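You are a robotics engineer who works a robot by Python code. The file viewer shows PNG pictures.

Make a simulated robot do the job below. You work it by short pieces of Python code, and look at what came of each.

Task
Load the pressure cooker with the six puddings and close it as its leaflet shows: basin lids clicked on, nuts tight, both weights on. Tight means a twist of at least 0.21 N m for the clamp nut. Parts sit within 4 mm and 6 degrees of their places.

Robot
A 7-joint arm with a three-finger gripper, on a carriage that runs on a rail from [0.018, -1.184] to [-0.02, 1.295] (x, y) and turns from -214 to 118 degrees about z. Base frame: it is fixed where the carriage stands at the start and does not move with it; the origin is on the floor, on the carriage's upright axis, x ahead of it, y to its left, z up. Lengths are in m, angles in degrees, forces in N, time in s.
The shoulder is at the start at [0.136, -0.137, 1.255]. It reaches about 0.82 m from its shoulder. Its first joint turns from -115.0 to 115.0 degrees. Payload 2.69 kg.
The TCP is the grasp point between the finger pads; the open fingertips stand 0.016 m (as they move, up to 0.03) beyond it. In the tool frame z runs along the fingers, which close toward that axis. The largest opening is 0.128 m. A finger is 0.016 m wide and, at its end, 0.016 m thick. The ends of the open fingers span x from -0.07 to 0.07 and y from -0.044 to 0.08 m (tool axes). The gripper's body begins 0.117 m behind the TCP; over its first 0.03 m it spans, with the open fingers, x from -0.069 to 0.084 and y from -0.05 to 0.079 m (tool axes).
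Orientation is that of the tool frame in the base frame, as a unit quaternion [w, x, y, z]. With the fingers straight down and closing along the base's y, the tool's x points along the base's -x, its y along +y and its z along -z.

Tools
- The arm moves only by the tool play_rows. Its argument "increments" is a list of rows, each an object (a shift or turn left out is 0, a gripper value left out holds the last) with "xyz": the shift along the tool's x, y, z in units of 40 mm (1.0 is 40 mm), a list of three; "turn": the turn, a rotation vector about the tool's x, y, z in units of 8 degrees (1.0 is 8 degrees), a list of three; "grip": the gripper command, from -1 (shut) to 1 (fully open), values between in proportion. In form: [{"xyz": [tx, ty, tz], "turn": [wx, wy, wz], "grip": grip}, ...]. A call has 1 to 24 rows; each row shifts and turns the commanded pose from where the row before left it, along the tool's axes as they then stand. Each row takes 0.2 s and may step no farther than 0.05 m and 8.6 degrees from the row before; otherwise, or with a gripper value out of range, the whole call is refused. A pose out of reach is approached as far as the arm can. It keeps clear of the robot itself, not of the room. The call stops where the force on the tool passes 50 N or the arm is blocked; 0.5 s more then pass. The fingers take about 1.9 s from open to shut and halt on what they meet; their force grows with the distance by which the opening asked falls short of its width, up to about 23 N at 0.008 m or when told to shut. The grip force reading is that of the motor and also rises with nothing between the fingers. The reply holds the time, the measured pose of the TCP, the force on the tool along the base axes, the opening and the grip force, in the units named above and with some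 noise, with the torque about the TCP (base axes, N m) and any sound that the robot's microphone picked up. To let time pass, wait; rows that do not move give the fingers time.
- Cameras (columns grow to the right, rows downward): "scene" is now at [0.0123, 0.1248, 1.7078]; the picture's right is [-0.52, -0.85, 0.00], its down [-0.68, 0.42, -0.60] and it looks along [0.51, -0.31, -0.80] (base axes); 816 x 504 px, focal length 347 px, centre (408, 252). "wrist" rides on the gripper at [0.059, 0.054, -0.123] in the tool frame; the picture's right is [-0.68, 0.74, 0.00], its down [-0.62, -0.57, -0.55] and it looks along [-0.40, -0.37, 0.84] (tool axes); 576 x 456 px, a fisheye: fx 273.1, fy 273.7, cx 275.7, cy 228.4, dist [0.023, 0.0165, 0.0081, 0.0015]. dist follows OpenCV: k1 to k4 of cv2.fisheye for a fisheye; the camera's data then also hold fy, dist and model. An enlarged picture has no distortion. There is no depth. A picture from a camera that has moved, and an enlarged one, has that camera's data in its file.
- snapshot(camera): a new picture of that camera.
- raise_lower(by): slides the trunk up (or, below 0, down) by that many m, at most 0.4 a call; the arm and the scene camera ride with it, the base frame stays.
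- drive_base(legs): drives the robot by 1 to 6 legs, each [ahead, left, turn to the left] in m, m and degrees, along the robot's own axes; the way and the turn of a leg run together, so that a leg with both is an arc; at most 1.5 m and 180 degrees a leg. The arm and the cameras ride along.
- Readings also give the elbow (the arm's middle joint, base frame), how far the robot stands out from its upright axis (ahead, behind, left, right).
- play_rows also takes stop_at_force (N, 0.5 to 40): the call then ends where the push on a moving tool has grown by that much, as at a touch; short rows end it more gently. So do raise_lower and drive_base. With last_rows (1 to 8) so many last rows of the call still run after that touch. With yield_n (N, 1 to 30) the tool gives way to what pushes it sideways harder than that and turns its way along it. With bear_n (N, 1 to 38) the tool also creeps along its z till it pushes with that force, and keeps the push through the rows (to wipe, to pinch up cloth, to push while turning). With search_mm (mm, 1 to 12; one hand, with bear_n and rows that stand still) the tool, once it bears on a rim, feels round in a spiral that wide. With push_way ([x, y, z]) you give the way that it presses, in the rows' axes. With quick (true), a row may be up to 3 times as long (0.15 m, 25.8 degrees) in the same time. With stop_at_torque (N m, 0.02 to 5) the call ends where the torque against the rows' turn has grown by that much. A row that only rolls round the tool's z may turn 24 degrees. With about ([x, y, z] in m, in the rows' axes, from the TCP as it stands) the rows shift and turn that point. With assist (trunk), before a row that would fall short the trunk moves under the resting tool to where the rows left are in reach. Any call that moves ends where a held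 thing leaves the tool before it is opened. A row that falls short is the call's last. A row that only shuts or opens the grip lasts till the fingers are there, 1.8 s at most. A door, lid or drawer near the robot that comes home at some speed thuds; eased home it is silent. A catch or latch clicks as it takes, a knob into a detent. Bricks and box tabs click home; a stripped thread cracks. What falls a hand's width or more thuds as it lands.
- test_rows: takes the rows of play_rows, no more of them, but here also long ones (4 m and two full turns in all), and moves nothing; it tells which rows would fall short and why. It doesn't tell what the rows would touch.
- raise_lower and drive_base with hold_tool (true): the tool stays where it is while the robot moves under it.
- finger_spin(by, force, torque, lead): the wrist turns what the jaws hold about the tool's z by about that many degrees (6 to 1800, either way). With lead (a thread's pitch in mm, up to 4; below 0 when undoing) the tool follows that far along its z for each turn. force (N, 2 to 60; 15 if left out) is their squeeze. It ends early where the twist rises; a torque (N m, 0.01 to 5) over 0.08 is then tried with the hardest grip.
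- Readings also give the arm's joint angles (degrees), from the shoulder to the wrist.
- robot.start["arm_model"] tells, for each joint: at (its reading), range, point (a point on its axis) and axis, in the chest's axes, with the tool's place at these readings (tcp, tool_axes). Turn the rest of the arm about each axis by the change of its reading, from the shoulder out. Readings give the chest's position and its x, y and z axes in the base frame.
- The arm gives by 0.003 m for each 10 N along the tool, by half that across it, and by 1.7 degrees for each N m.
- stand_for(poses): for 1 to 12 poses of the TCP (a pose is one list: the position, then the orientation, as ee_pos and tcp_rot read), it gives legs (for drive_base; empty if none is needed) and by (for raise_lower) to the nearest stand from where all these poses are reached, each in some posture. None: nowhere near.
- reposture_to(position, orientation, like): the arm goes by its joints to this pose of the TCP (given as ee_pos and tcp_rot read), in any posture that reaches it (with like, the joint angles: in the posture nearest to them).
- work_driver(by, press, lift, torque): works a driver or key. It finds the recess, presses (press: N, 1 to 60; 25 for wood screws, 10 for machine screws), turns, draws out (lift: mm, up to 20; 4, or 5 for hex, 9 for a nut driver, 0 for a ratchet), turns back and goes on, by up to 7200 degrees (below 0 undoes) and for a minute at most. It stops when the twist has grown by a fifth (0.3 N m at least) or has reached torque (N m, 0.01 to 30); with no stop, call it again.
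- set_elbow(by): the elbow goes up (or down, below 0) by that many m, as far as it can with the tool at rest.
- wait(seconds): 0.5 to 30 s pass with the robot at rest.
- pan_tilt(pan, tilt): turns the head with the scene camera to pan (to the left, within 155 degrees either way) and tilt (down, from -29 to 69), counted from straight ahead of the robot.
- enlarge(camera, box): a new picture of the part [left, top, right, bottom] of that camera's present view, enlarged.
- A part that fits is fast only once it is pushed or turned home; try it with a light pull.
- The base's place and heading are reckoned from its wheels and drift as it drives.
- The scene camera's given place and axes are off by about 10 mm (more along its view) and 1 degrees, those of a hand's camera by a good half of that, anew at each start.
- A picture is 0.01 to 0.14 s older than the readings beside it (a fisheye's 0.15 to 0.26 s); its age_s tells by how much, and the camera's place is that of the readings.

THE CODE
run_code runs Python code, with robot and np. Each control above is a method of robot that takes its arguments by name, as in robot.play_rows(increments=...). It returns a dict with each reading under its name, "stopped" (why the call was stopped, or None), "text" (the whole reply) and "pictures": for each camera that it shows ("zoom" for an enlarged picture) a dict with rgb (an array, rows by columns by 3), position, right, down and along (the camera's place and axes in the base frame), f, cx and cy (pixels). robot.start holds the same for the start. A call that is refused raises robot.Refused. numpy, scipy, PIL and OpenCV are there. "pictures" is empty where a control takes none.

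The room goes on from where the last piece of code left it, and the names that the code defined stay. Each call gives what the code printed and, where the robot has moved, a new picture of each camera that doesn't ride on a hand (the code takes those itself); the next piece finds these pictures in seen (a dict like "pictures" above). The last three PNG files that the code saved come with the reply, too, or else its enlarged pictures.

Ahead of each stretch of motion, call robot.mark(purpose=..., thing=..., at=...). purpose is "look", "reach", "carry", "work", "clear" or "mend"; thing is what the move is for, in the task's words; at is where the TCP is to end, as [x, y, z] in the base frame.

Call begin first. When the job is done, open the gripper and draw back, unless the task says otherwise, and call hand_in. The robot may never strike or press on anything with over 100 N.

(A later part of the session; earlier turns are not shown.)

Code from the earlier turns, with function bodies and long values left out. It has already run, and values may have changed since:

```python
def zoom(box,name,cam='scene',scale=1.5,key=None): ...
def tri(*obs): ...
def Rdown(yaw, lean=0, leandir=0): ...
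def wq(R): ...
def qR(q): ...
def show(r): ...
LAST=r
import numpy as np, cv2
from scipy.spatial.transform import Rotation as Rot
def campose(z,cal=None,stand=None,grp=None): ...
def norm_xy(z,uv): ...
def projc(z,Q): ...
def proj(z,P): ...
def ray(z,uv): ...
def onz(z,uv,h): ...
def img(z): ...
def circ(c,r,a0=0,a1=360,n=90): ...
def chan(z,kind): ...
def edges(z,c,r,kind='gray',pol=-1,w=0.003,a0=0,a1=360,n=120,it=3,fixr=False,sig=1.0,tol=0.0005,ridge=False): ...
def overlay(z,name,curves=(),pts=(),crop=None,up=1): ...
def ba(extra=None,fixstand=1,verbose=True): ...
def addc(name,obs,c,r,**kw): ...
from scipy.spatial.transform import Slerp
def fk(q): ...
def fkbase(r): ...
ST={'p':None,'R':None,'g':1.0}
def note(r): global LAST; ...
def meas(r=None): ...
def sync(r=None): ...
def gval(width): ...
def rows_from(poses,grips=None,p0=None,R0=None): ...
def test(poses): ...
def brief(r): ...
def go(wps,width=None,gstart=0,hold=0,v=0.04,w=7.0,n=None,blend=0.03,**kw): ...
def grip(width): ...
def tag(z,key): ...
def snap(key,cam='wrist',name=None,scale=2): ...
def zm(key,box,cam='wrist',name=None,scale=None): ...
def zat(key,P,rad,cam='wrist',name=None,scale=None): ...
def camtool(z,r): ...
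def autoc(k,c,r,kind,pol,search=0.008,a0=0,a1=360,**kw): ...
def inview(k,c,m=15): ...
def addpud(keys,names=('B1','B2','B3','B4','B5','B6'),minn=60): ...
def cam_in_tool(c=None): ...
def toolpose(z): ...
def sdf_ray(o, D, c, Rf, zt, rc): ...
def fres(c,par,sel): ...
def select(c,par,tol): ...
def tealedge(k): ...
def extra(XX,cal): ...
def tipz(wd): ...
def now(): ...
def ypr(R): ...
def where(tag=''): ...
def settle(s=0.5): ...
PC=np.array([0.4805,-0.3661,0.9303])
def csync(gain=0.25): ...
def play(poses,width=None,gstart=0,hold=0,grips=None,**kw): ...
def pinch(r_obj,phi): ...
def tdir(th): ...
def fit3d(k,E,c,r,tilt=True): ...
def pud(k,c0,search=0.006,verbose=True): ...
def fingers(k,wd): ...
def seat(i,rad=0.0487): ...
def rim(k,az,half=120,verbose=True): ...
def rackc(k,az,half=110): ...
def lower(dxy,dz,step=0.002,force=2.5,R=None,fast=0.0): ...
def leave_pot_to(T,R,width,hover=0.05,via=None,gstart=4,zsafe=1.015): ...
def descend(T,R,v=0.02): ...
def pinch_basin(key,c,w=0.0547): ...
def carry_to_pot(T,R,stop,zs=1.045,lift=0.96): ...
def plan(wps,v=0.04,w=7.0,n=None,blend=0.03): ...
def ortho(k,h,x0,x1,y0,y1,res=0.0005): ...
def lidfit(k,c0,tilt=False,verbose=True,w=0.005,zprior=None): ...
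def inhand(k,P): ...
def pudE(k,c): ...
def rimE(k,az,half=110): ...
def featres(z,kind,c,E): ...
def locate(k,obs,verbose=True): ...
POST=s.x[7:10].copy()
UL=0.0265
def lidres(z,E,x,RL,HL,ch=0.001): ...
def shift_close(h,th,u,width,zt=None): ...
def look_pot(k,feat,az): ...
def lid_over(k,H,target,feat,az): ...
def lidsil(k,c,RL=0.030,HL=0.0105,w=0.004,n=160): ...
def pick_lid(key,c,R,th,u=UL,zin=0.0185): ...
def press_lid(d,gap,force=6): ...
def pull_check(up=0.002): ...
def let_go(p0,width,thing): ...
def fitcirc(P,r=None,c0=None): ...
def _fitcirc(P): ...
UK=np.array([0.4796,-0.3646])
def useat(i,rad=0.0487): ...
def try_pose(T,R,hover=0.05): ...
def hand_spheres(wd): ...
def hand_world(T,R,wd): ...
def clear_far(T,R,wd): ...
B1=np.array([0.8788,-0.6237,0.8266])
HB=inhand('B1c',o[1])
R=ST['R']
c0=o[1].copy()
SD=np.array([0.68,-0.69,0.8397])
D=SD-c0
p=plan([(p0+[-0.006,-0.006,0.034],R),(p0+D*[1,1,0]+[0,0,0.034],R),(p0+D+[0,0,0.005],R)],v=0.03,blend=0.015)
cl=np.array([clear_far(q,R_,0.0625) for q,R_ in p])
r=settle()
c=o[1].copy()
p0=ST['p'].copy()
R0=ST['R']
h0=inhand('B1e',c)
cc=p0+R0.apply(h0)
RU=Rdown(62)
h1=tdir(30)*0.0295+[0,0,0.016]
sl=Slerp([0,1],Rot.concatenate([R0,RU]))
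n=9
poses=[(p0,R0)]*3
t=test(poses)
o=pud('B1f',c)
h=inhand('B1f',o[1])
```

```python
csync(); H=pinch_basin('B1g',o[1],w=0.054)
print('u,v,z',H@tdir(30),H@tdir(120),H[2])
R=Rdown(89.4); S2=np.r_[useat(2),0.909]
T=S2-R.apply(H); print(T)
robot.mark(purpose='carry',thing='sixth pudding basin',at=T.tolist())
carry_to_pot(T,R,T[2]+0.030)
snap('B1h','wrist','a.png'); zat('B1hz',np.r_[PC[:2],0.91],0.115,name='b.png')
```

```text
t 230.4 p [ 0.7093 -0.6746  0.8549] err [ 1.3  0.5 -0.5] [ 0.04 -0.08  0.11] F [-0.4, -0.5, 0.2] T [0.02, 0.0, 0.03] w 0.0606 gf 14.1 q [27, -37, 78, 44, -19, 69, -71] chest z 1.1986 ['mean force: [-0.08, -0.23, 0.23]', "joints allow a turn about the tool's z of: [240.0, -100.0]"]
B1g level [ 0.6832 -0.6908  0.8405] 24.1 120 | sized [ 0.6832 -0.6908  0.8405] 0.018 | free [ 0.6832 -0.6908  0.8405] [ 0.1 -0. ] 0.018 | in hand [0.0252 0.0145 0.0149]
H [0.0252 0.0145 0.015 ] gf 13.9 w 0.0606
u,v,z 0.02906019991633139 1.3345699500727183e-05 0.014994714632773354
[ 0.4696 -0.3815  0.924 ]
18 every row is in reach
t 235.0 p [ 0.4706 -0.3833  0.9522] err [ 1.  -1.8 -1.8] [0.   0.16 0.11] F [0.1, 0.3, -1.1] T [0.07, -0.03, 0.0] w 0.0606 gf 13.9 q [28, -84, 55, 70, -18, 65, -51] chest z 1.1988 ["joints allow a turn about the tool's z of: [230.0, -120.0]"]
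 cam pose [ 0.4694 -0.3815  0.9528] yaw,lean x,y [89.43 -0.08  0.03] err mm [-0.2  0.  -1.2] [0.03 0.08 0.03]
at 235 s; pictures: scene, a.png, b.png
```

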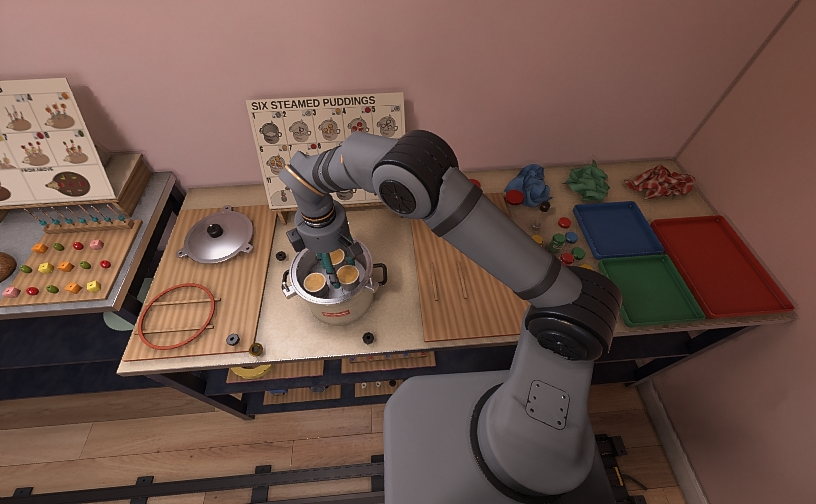

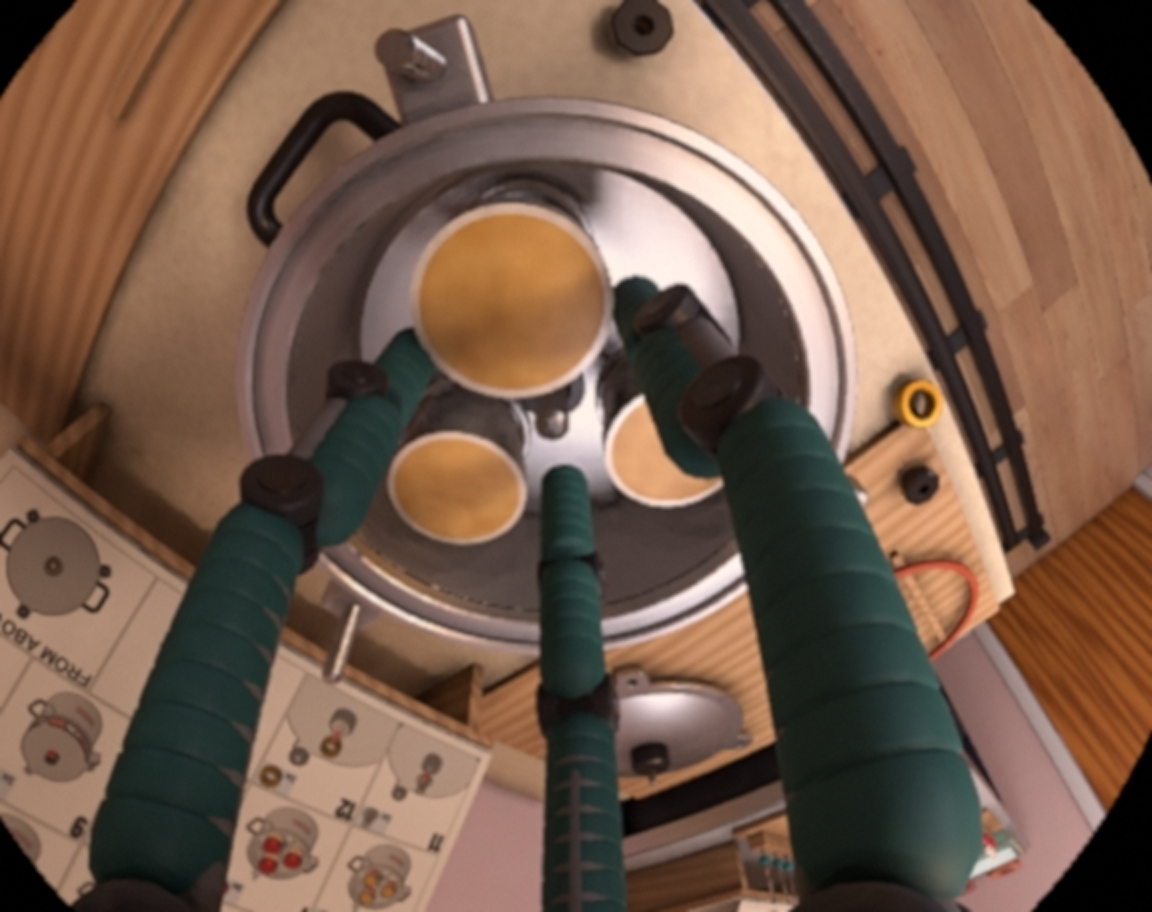

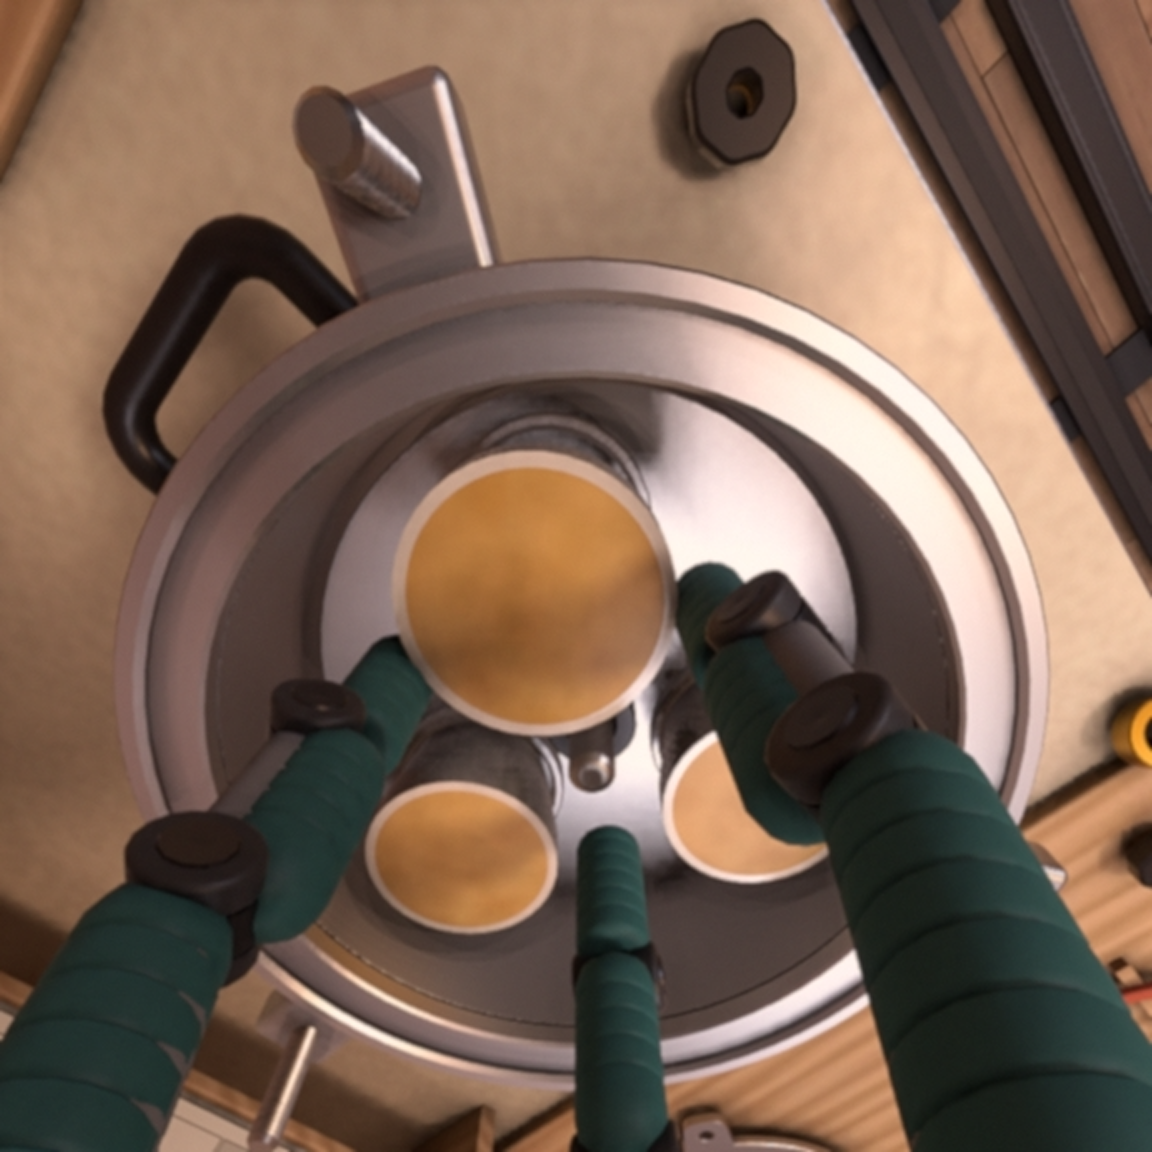

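```python
k='B1hz'
obs=look_pot(k,[('rim',PC)],224)
o=pud(k,S2+[0,0,0.029]); cb=o[1]
o0=pud(k,np.array([0.529,-0.366,0.907])); 
try: o1=pud(k,np.array([0.4551,-0.3215,0.907]))
except Exception as e: print(e)
print('to seat',(S2-cb)*1000)
overlay(k,'a.png',curves=[circ(np.r_[useat(2),0.8655],0.029),circ(np.r_[useat(2),0.8655],0.031),circ(np.r_[useat(0),0.8655],0.031),circ(np.r_[UK,0.864],0.0815),circ(POST,0.005),circ(PC if len(PC)==3 else np.r_[PC,0.9303],0.0853)],crop=(300,330,900,950),up=2)
```

```text
B1hz pose fix [-0.  0. -0.] [-0.  -0.9  0.6] res [('rim', 117, 0.05)]
B1hz level [ 0.4547 -0.4073  0.938 ] 24.08 120 | sized [ 0.4547 -0.4073  0.9379] 0.023 | free [ 0.4547 -0.4073  0.938 ] [0.1 0.3] 0.02 | in hand [0.0251 0.0145 0.0154]
B1hz level [ 0.5309 -0.3648  0.907 ] 24.17 120 | sized [ 0.5305 -0.365   0.9075] 0.109 | free [ 0.53   -0.3653  0.9084] [0.3 1. ] 0.027 | in hand [-0.0177 -0.0605  0.0449]
B1hz level [ 0.4571 -0.3218  0.907 ] 23.94 73 | sized [ 0.4574 -0.321   0.9058] 0.059 | free [ 0.4572 -0.3215  0.9068] [0.9 0.4] 0.055 | in hand [-0.0608  0.0128  0.0466]
to seat [  0.1269   0.7894 -28.8986]
at 235 s; pictures: a.png
```

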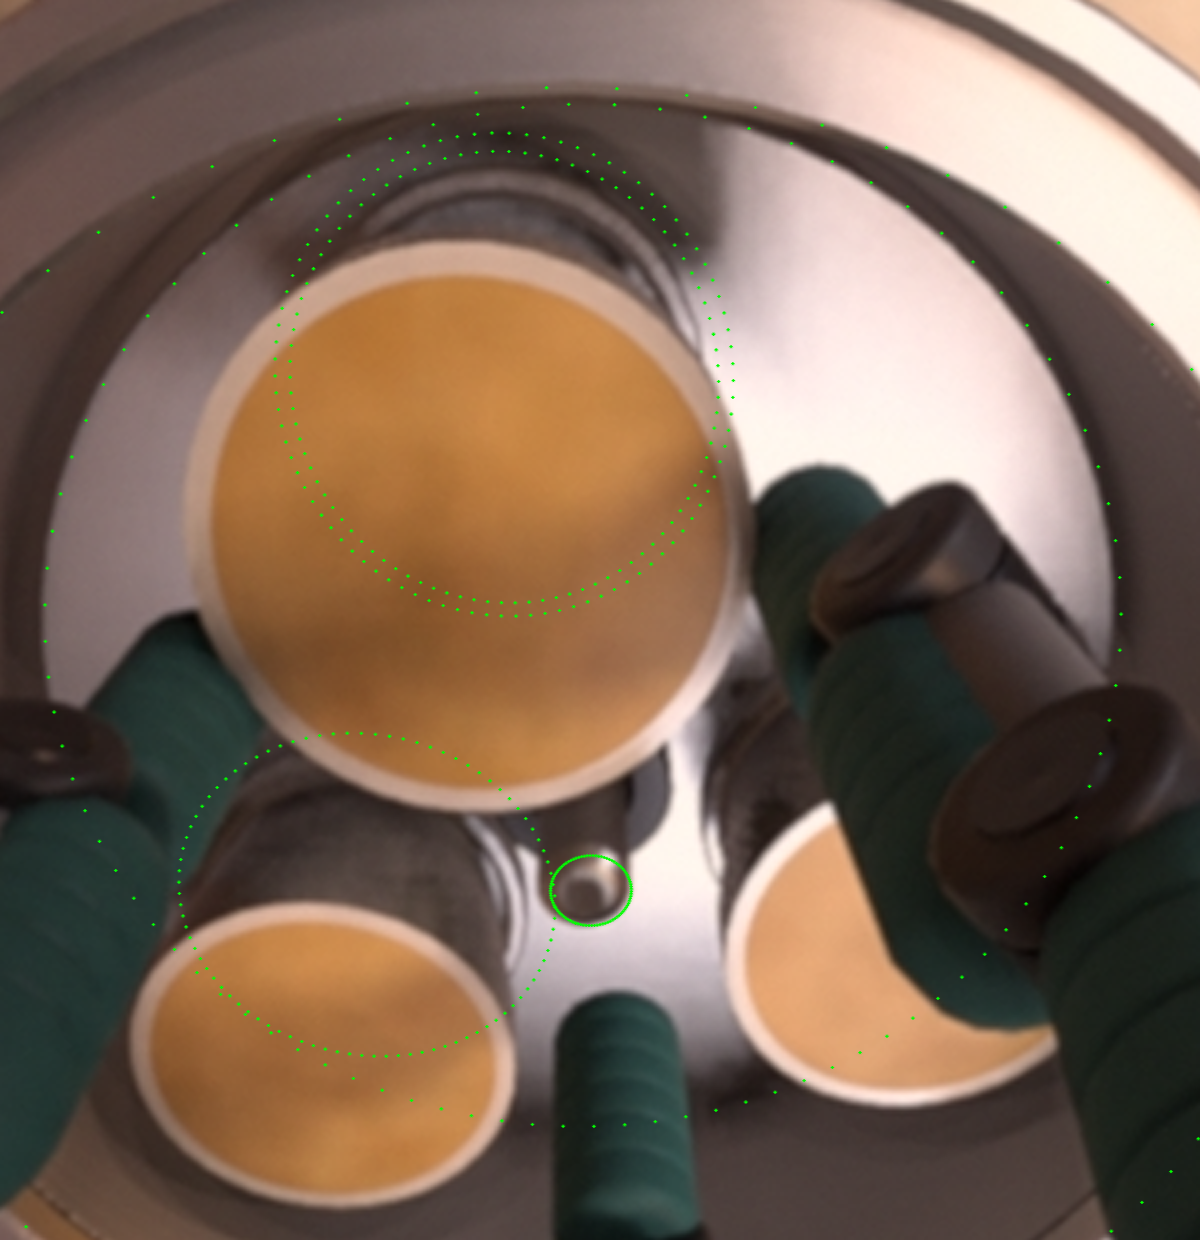

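```python
csync(); r=lower((0.0001,0.0008),0.032,step=0.002,force=2.5,fast=0.020); r=settle(); brief(r); where()
k='B1i'; zat(k,np.r_[PC[:2],0.91],0.115,name='b.png')
obs=look_pot(k,[('rim',PC)],224)
o=pud(k,S2); o0=pud(k,np.array([0.530,-0.3653,0.908]))
try: o1=pud(k,np.array([0.457,-0.3215,0.907]))
except Exception as e: print(e)
```

```text
t 238.1 p [ 0.47   -0.3815  0.9232] err [ 0.5 -0.8  2.4] [-0.09  0.06  0.11] F [0.3, -0.5, -0.7] T [0.03, 0.02, 0.0] w 0.0606 gf 13.3 q [28, -85, 58, 70, -16, 61, -50] chest z 1.1987 ["joints allow a turn about the tool's z of: [230.0, -120.0]", "stopped in row 10: the force on the tool changed by as much as was asked; the commanded pose now lies on the row's line, as far along as the tool got"]
STOPPED stopped in row 10: the force on the tool changed by as much as was asked; the commanded pose now lies on the row's line, as far along as the tool got
t 238.6 p [ 0.47   -0.3815  0.9232] err [ 1.2 -1.3 -1. ] [0.04 0.16 0.05] F [-0.6, -0.2, -1.0] T [0.02, -0.01, 0.01] w 0.0606 gf 13.6 q [29, -85, 58, 70, -16, 61, -50] chest z 1.1987 ['mean force: [0.42, -0.06, 0.21]']
 cam pose [ 0.4687 -0.3802  0.9243] yaw,lean x,y [89.52  0.03 -0.05] err mm [-0.1  0.1  0. ] [-0.01 -0.03  0.06]
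B1i pose fix [-0.  0. -0.] [ 0.3 -0.7  0.2] res [('rim', 117, 0.06)]
B1i level [ 0.4544 -0.4059  0.909 ] 24.08 120 | sized [ 0.4544 -0.4059  0.9089] 0.036 | free [ 0.4544 -0.4058  0.9088] [-0.4  0.1] 0.029 | in hand [0.0251 0.0144 0.0157]
B1i level [ 0.5301 -0.3667  0.908 ] 24.22 120 | sized [ 0.5296 -0.3671  0.9087] 0.047 | free [ 0.5296 -0.367   0.9086] [-0.1  0. ] 0.045 | in hand [-0.0144 -0.0605  0.0159]
B1i level [ 0.4576 -0.3213  0.907 ] 24.36 73 | sized [ 0.4571 -0.3225  0.9085] 0.052 | free [ 0.4564 -0.3238  0.9102] [-0.   0.9] 0.042 | in hand [-0.057   0.0131  0.0142]
at 239 s; pictures: scene, b.png
```

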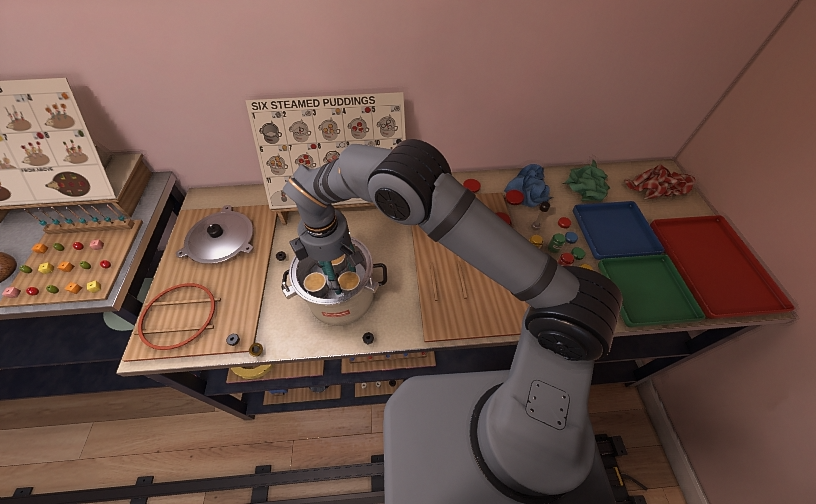

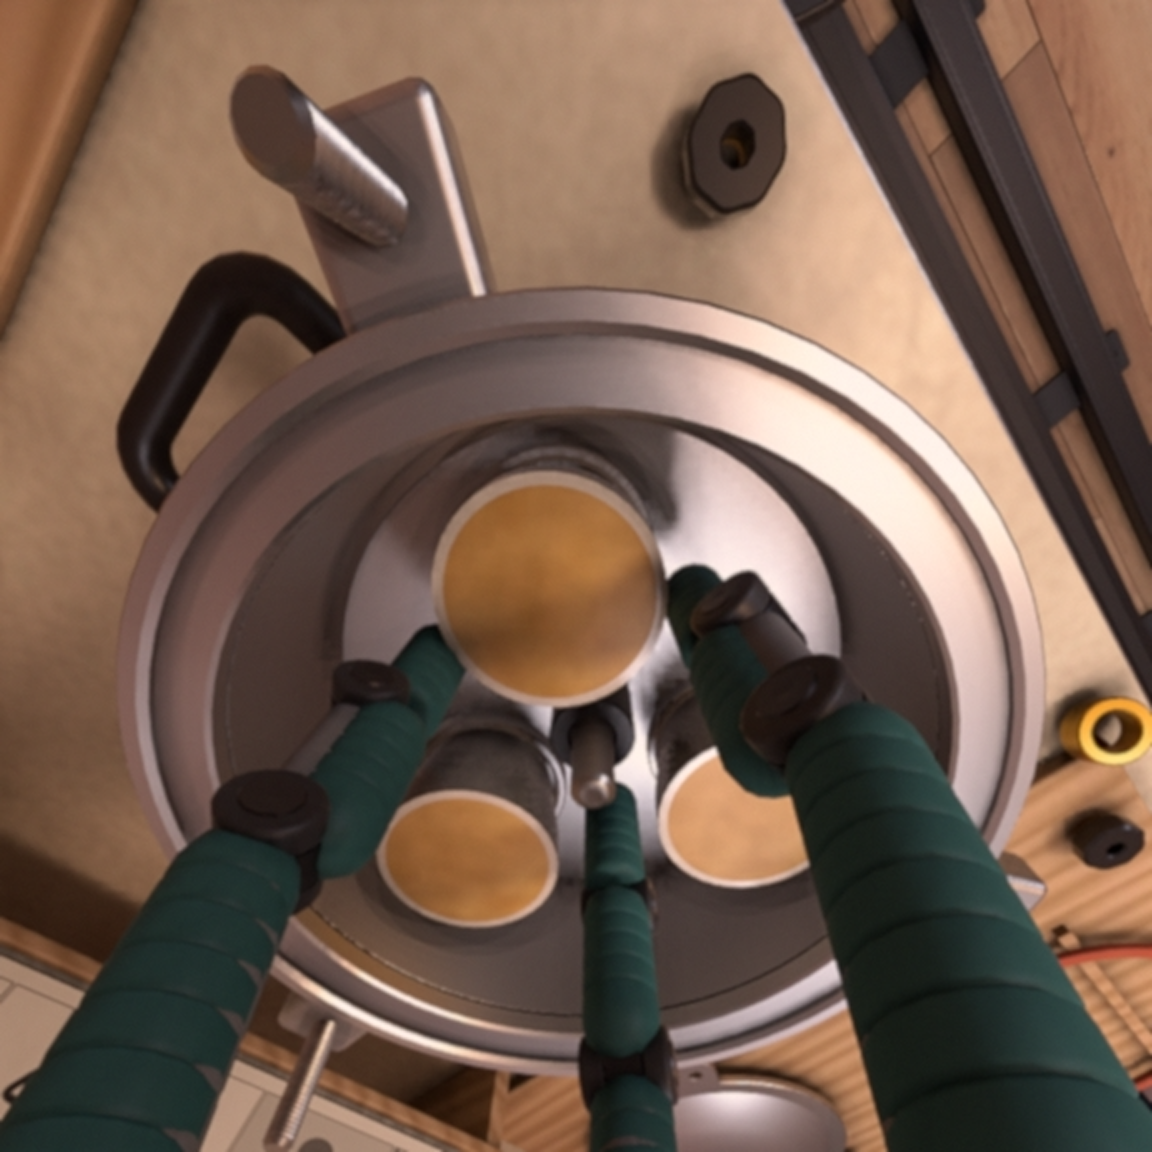

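```python
csync(); robot.mark(purpose='clear',thing='sixth pudding basin',at=[ST['p'][0],ST['p'][1],1.015])
grip(0.074)
k='B1j'; zat(k,np.r_[PC[:2],0.91],0.115)
obs=look_pot(k,[('rim',PC)],224)
UB=[pud(k,np.array([0.5296,-0.367,0.9086]))[1],pud(k,np.array([0.457,-0.3225,0.9086]))[1],pud(k,S2)[1]]
print(np.array(UB),[(UB[i][:2]-useat(i))*1000 for i in range(3)])
L3=np.array([0.7095,-0.863,0.8028]); R=Rdown(91); T=L3-R.apply(tdir(-90)*UL)+[0,0,0.019]
robot.mark(purpose='reach',thing='basin lid',at=T.tolist())
leave_pot_to(T,R,0.086,hover=0.05); settle(); where()
snap('L3a','wrist','a.png'); zat('L3az',L3,0.07,name='b.png'); c,t,E=lidfit('L3az',L3)
```

```text
t 239.4 p [ 0.47   -0.3815  0.9232] err [ 1.3 -1.3 -1.1] [0.04 0.16 0.04] F [-0.6, 0.1, 0.2] T [0.04, 0.01, -0.06] w 0.0742 gf 0.1 q [29, -85, 58, 70, -16, 61, -50] chest z 1.1988 ['mean force: [-0.15, -0.18, 0.2]', "joints allow a turn about the tool's z of: [230.0, -120.0]"]
B1j pose fix [ 0.  0. -0.] [ 0.2 -0.8 -0.1] res [('rim', 108, 0.09)]
B1j level [ 0.5294 -0.3673  0.9086] 24.07 120 | sized [ 0.5295 -0.3672  0.9084] 0.037 | free [ 0.5296 -0.3672  0.9083] [-0.1  0. ] 0.038 | in hand [-0.0144 -0.0604  0.0159]
B1j level [ 0.457  -0.3229  0.9086] 24.05 103 | sized [ 0.4571 -0.3227  0.9083] 0.054 | free [ 0.457  -0.3228  0.9085] [0.1 0.2] 0.057 | in hand [-0.0581  0.0125  0.0156]
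B1j level [ 0.4542 -0.4061  0.909 ] 24.02 120 | sized [ 0.4544 -0.406   0.9085] 0.025 | free [ 0.4544 -0.406   0.9086] [-0.1  0.2] 0.023 | in hand [0.0251 0.0145 0.0157]
[[ 0.5295 -0.3672  0.9084]
 [ 0.4571 -0.3227  0.9083]
 [ 0.4544 -0.406   0.9085]] [array([ 1.2213, -2.0891]), array([ 1.3623, -0.515 ]), array([-0.4381,  0.4948])]
18 every row is in reach
t 243.4 p [ 0.6878 -0.8644  0.8711] err [ 4.8 -0.9 -0.7] [ 0.16  0.33 -0.19] F [-0.2, -0.5, 0.0] T [-0.02, 0.02, -0.01] w 0.0858 gf 0.0 q [40, -33, 74, 48, -19, 69, -118] chest z 1.1983 ["joints allow a turn about the tool's z of: [290.0, -50.0]"]
 cam pose [ 0.6859 -0.864   0.8704] yaw,lean x,y [-269.22   -0.13    0.01] err mm [ 2.9 -0.5 -1.4] [ 0.01  0.13 -0.22]
L3az lid [ 0.7089 -0.8636  0.8034] tilt [0. 0.] 155 med 0.08
at 244 s; pictures: scene, a.png, b.png
```

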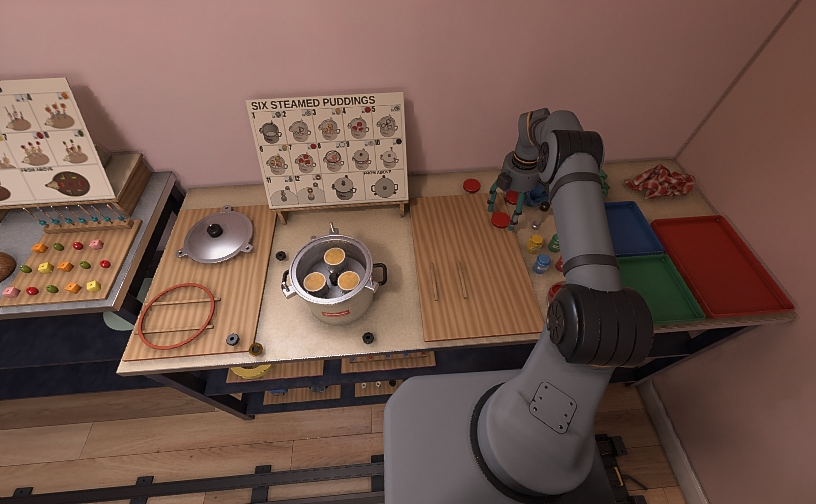

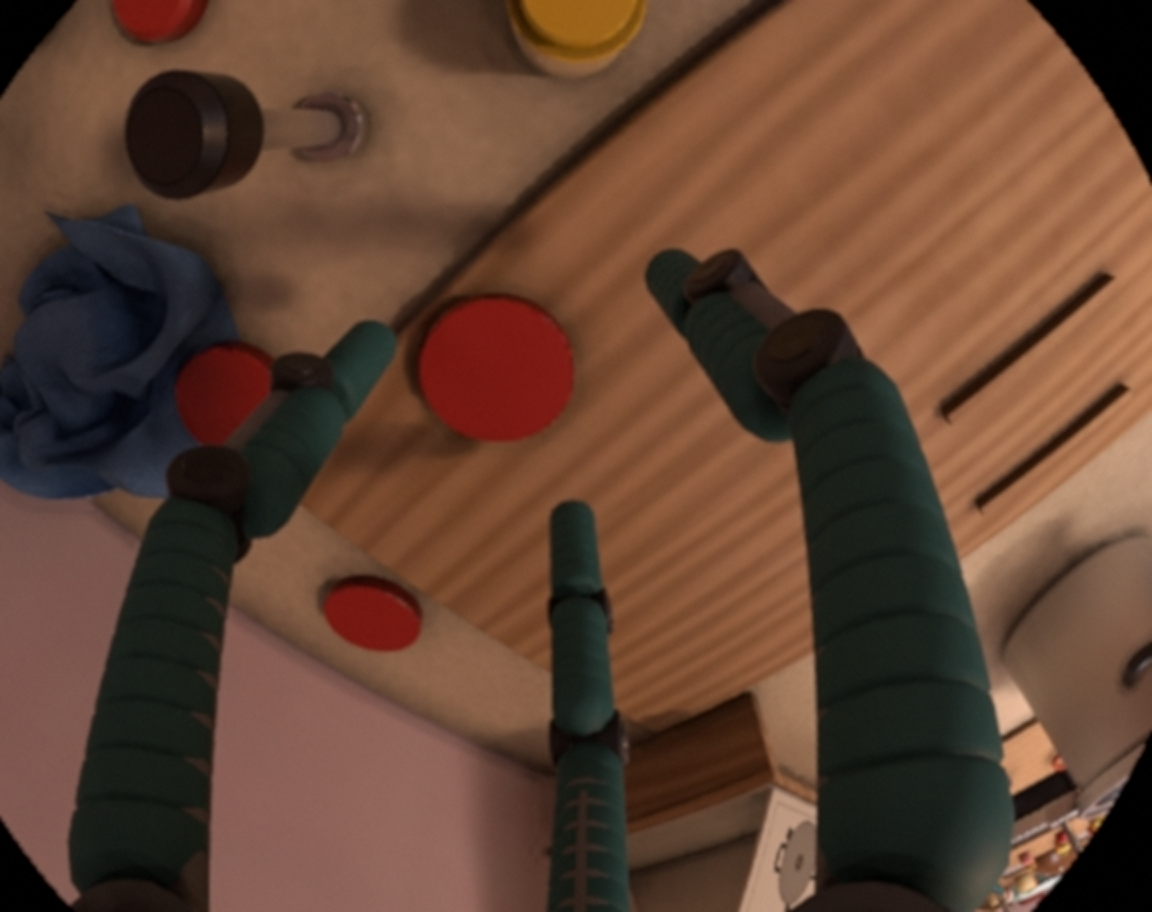

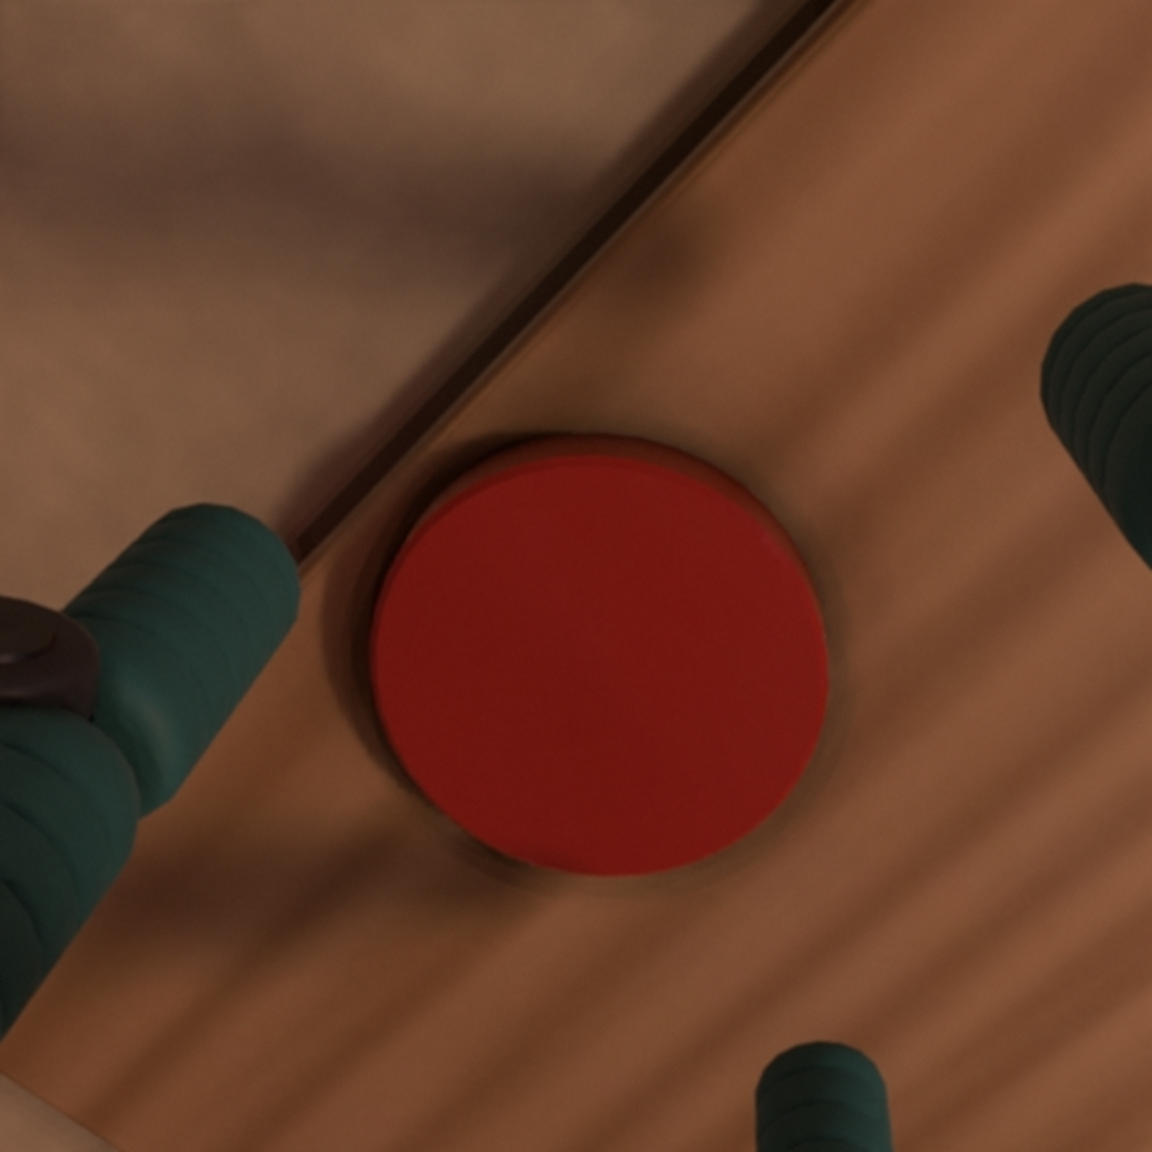

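```python
zat('L2v1',np.array([0.812,-0.934,0.793]),0.09,name='c.png')
H=pick_lid('L3',c,R,-90)
zat('L2v2',np.array([0.812,-0.934,0.793]),0.09,name='a.png')
```

```text
t 245.2 p [ 0.6814 -0.8642  0.8226] err [-1.  -0.1  0.3] [-0.08  0.24  0.3 ] F [0.4, 0.4, 1.0] T [-0.03, 0.0, 0.02] w 0.0858 gf 0.0 q [40, -33, 80, 47, -17, 62, -116] chest z 1.1983 ["joints allow a turn about the tool's z of: [280.0, -50.0]"]
L3a lid [ 0.7086 -0.8633  0.8035] tilt [0. 0.] 153 med 0.084
u,v,z 0.02825216992816912 0.0010037770292166265 0.01939779292273691
shift [ 1.  -1.8  0. ]
t 251.5 p [ 0.6826 -0.8644  0.8234] err [ 0.4 -0.5  0.4] [-0.07  0.21  0.23] F [0.1, -0.2, 0.0] T [-0.01, -0.02, 0.02] w 0.0686 gf 13.6 q [40, -32, 80, 46, -17, 63, -116] chest z 1.1983 ['mean force: [-0.29, -0.22, -0.04]', "joints allow a turn about the tool's z of: [290.0, -50.0]"]
w 0.0686 gf 13.6 [-0.1, -0.4, 0.3]
L3b lid [ 0.7078 -0.8636  0.8042] tilt [-0.  0.] 127 med 0.071
u,v,z 0.026133818221046795 0.00022713588908572502 0.01948368043372084 third 0.0684338182210468
L3b lid [ 0.7078 -0.8635  0.8043] tilt [-0.   0.5] 127 med 0.048
at 252 s; pictures: scene, c.png, b.png, a.png
```

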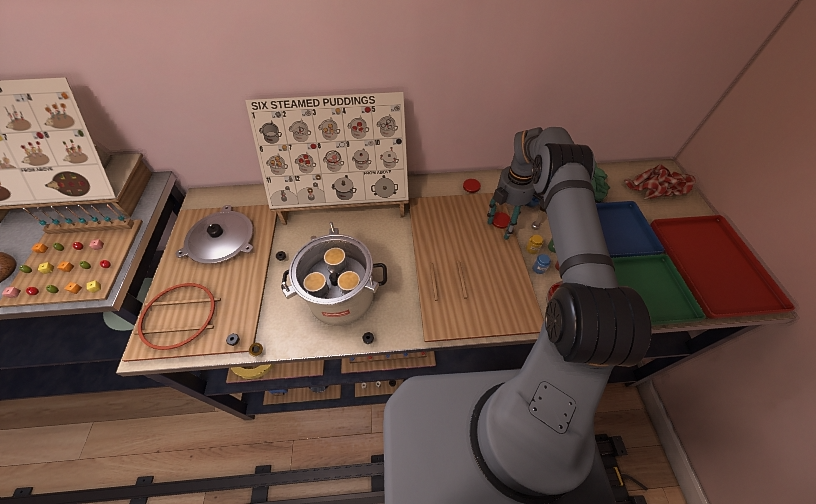

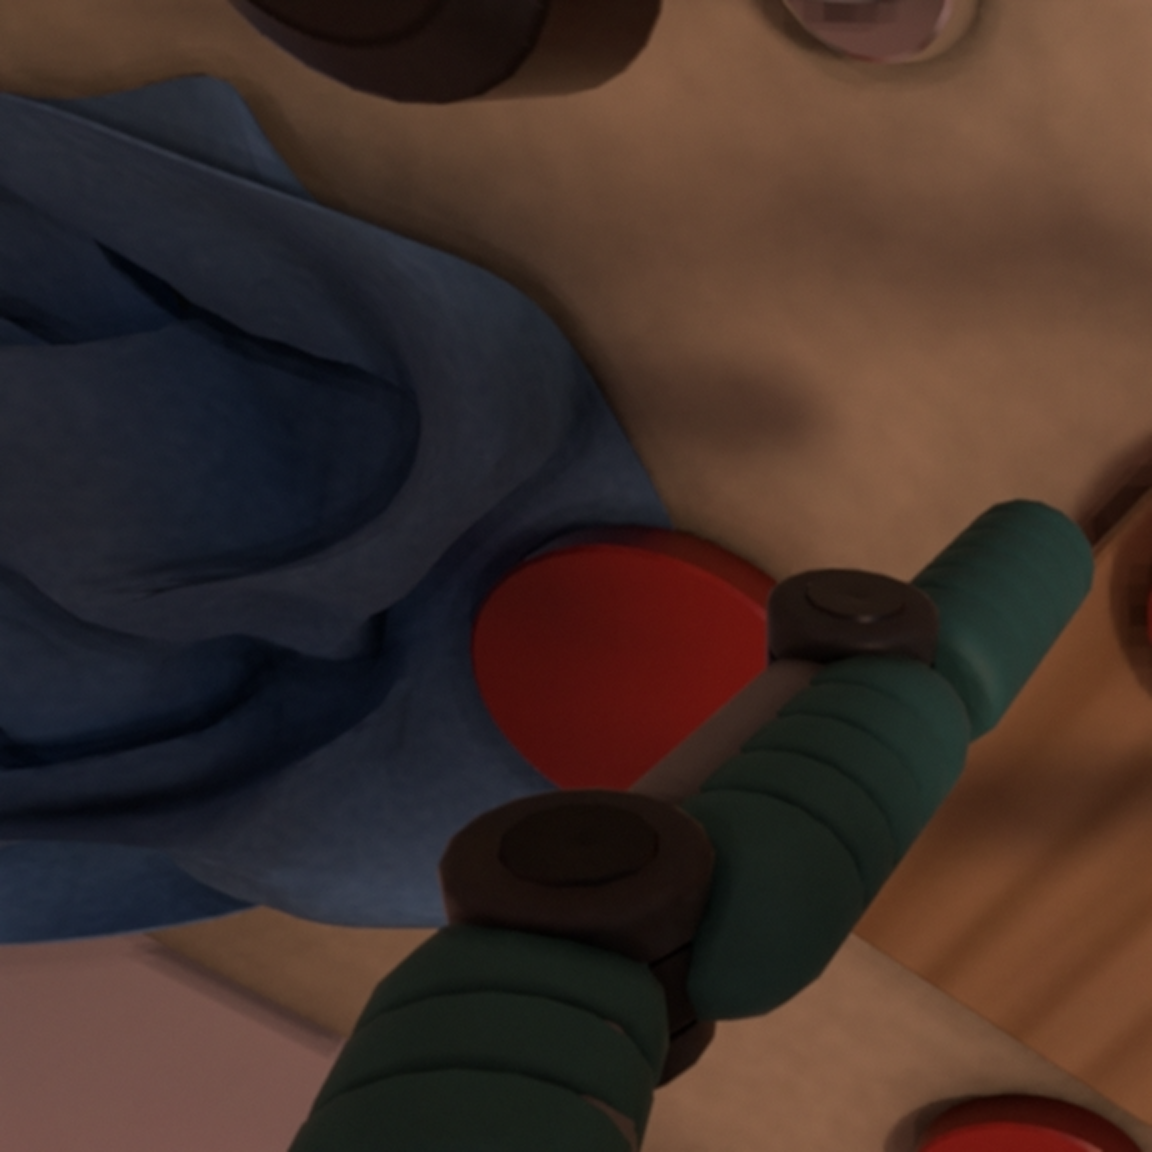

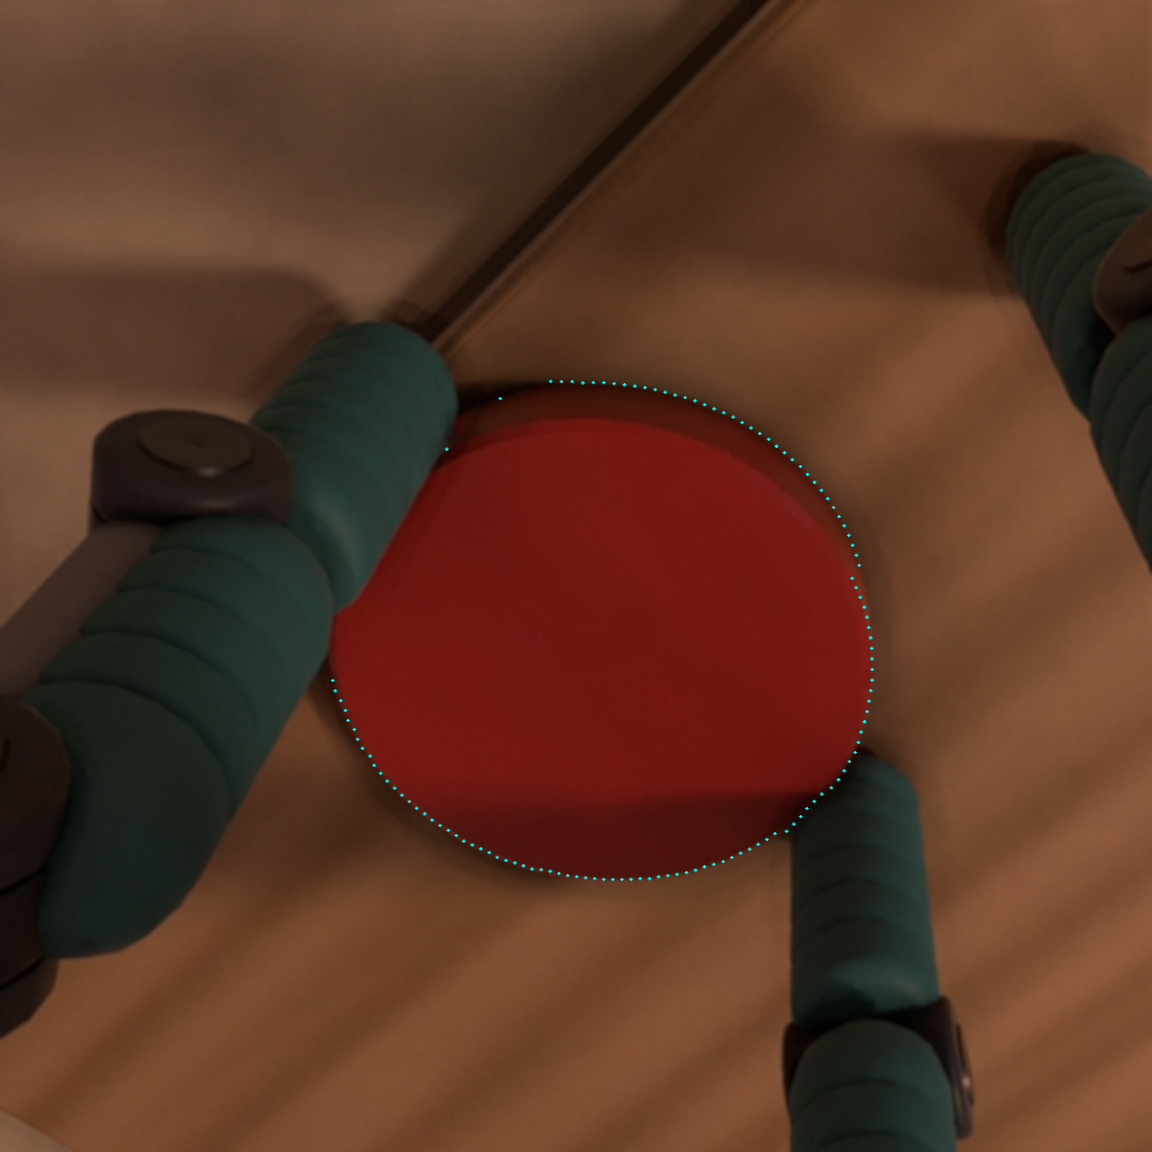

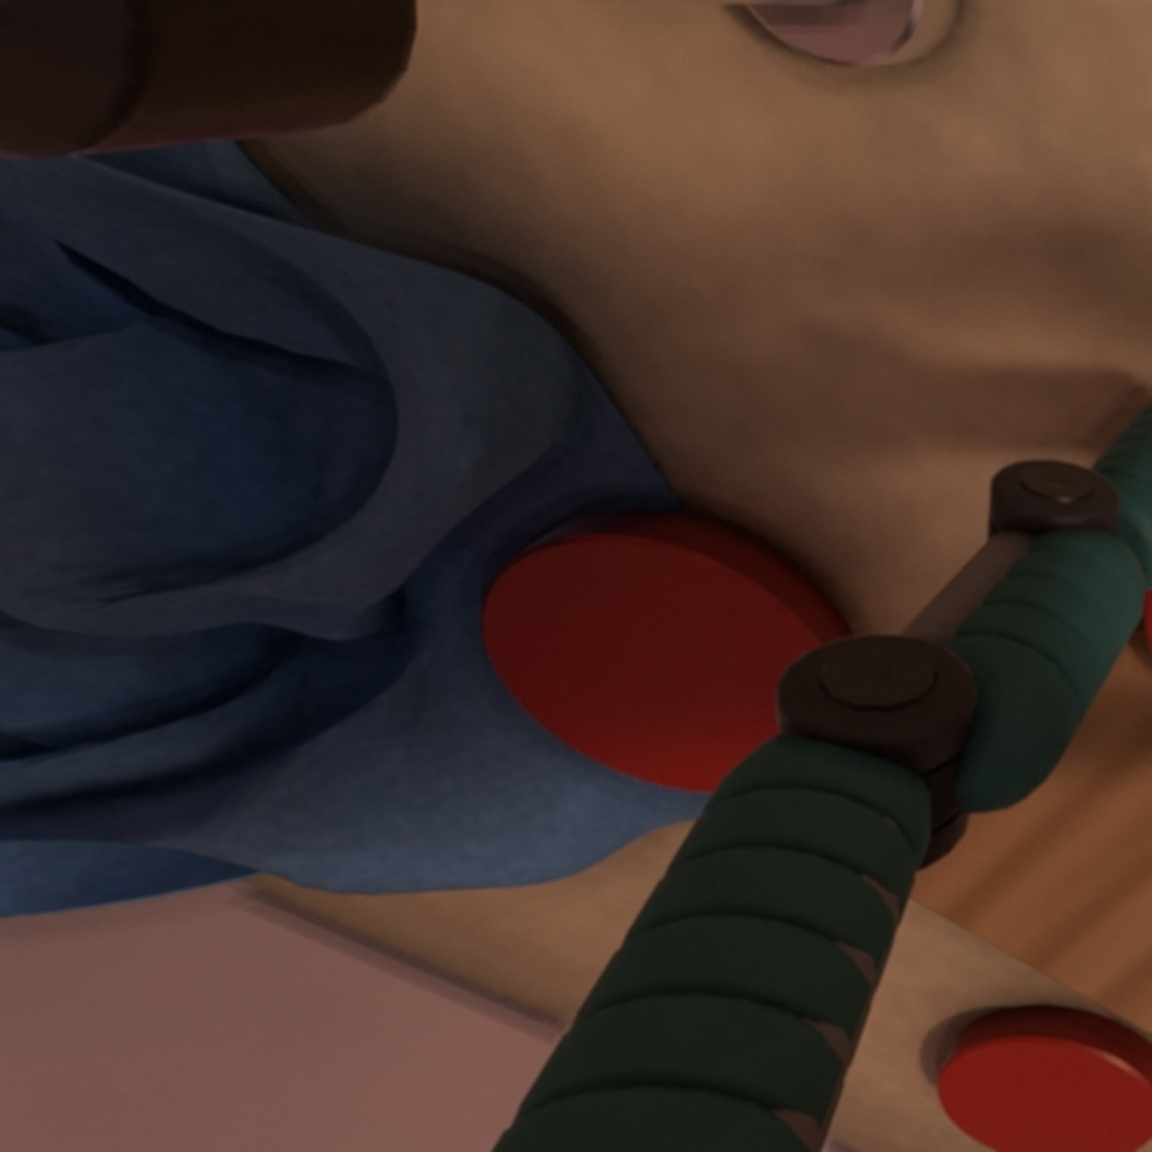

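```python
R=Rdown(91); tgt=UB[0]+[0,0,0.0025]; T=tgt-R.apply(H)
robot.mark(purpose='carry',thing='basin lid',at=T.tolist())
carry_to_pot(T,R,T[2]+0.020)
zat('L3c',np.r_[PC[:2],0.915],0.115,name='b.png')
feat=[('rim',PC),('pud',UB[1]),('pud',UB[2])]
c,c0=lid_over('L3c',H,tgt,feat,226)
```

```text
22 every row is in reach
t 256.8 p [ 0.5037 -0.3676  0.9501] err [ 0.3 -0.2 -0.3] [-0.16 -0.    0.21] F [-0.3, -0.1, -0.2] T [-0.01, -0.01, 0.0] w 0.0686 gf 13.2 q [22, -75, 58, 63, -19, 69, -57] chest z 1.2006 ["joints allow a turn about the tool's z of: [230.0, -110.0]"]
 cam pose [ 0.5034 -0.3683  0.9507] yaw,lean x,y [-268.89    0.04    0.03] err mm [ 0.1 -0.9  0.3] [ 0.03 -0.04  0.11]
L3c pose fix [-0.01  0.01 -0.04] [-1.   0.5  0.2] res [('rim', 157, 0.11), ('pud', 49, 0.08), ('pud', 120, 0.03)]
L3c lid [ 0.5286 -0.3677  0.9322] tilt [-0. -0.] 125 med 0.155
L3c lid [ 0.5288 -0.3676  0.9313] tilt [-1.  -0.9] 126 med 0.12
in hand [ 0.0003 -0.0261  0.0187] was [ 0.0002 -0.0261  0.0195] | to target (fit) [  0.88   0.45 -21.26] (by H) [  0.89   0.4  -20.51]
at 257 s; pictures: scene, b.png, a.png
```

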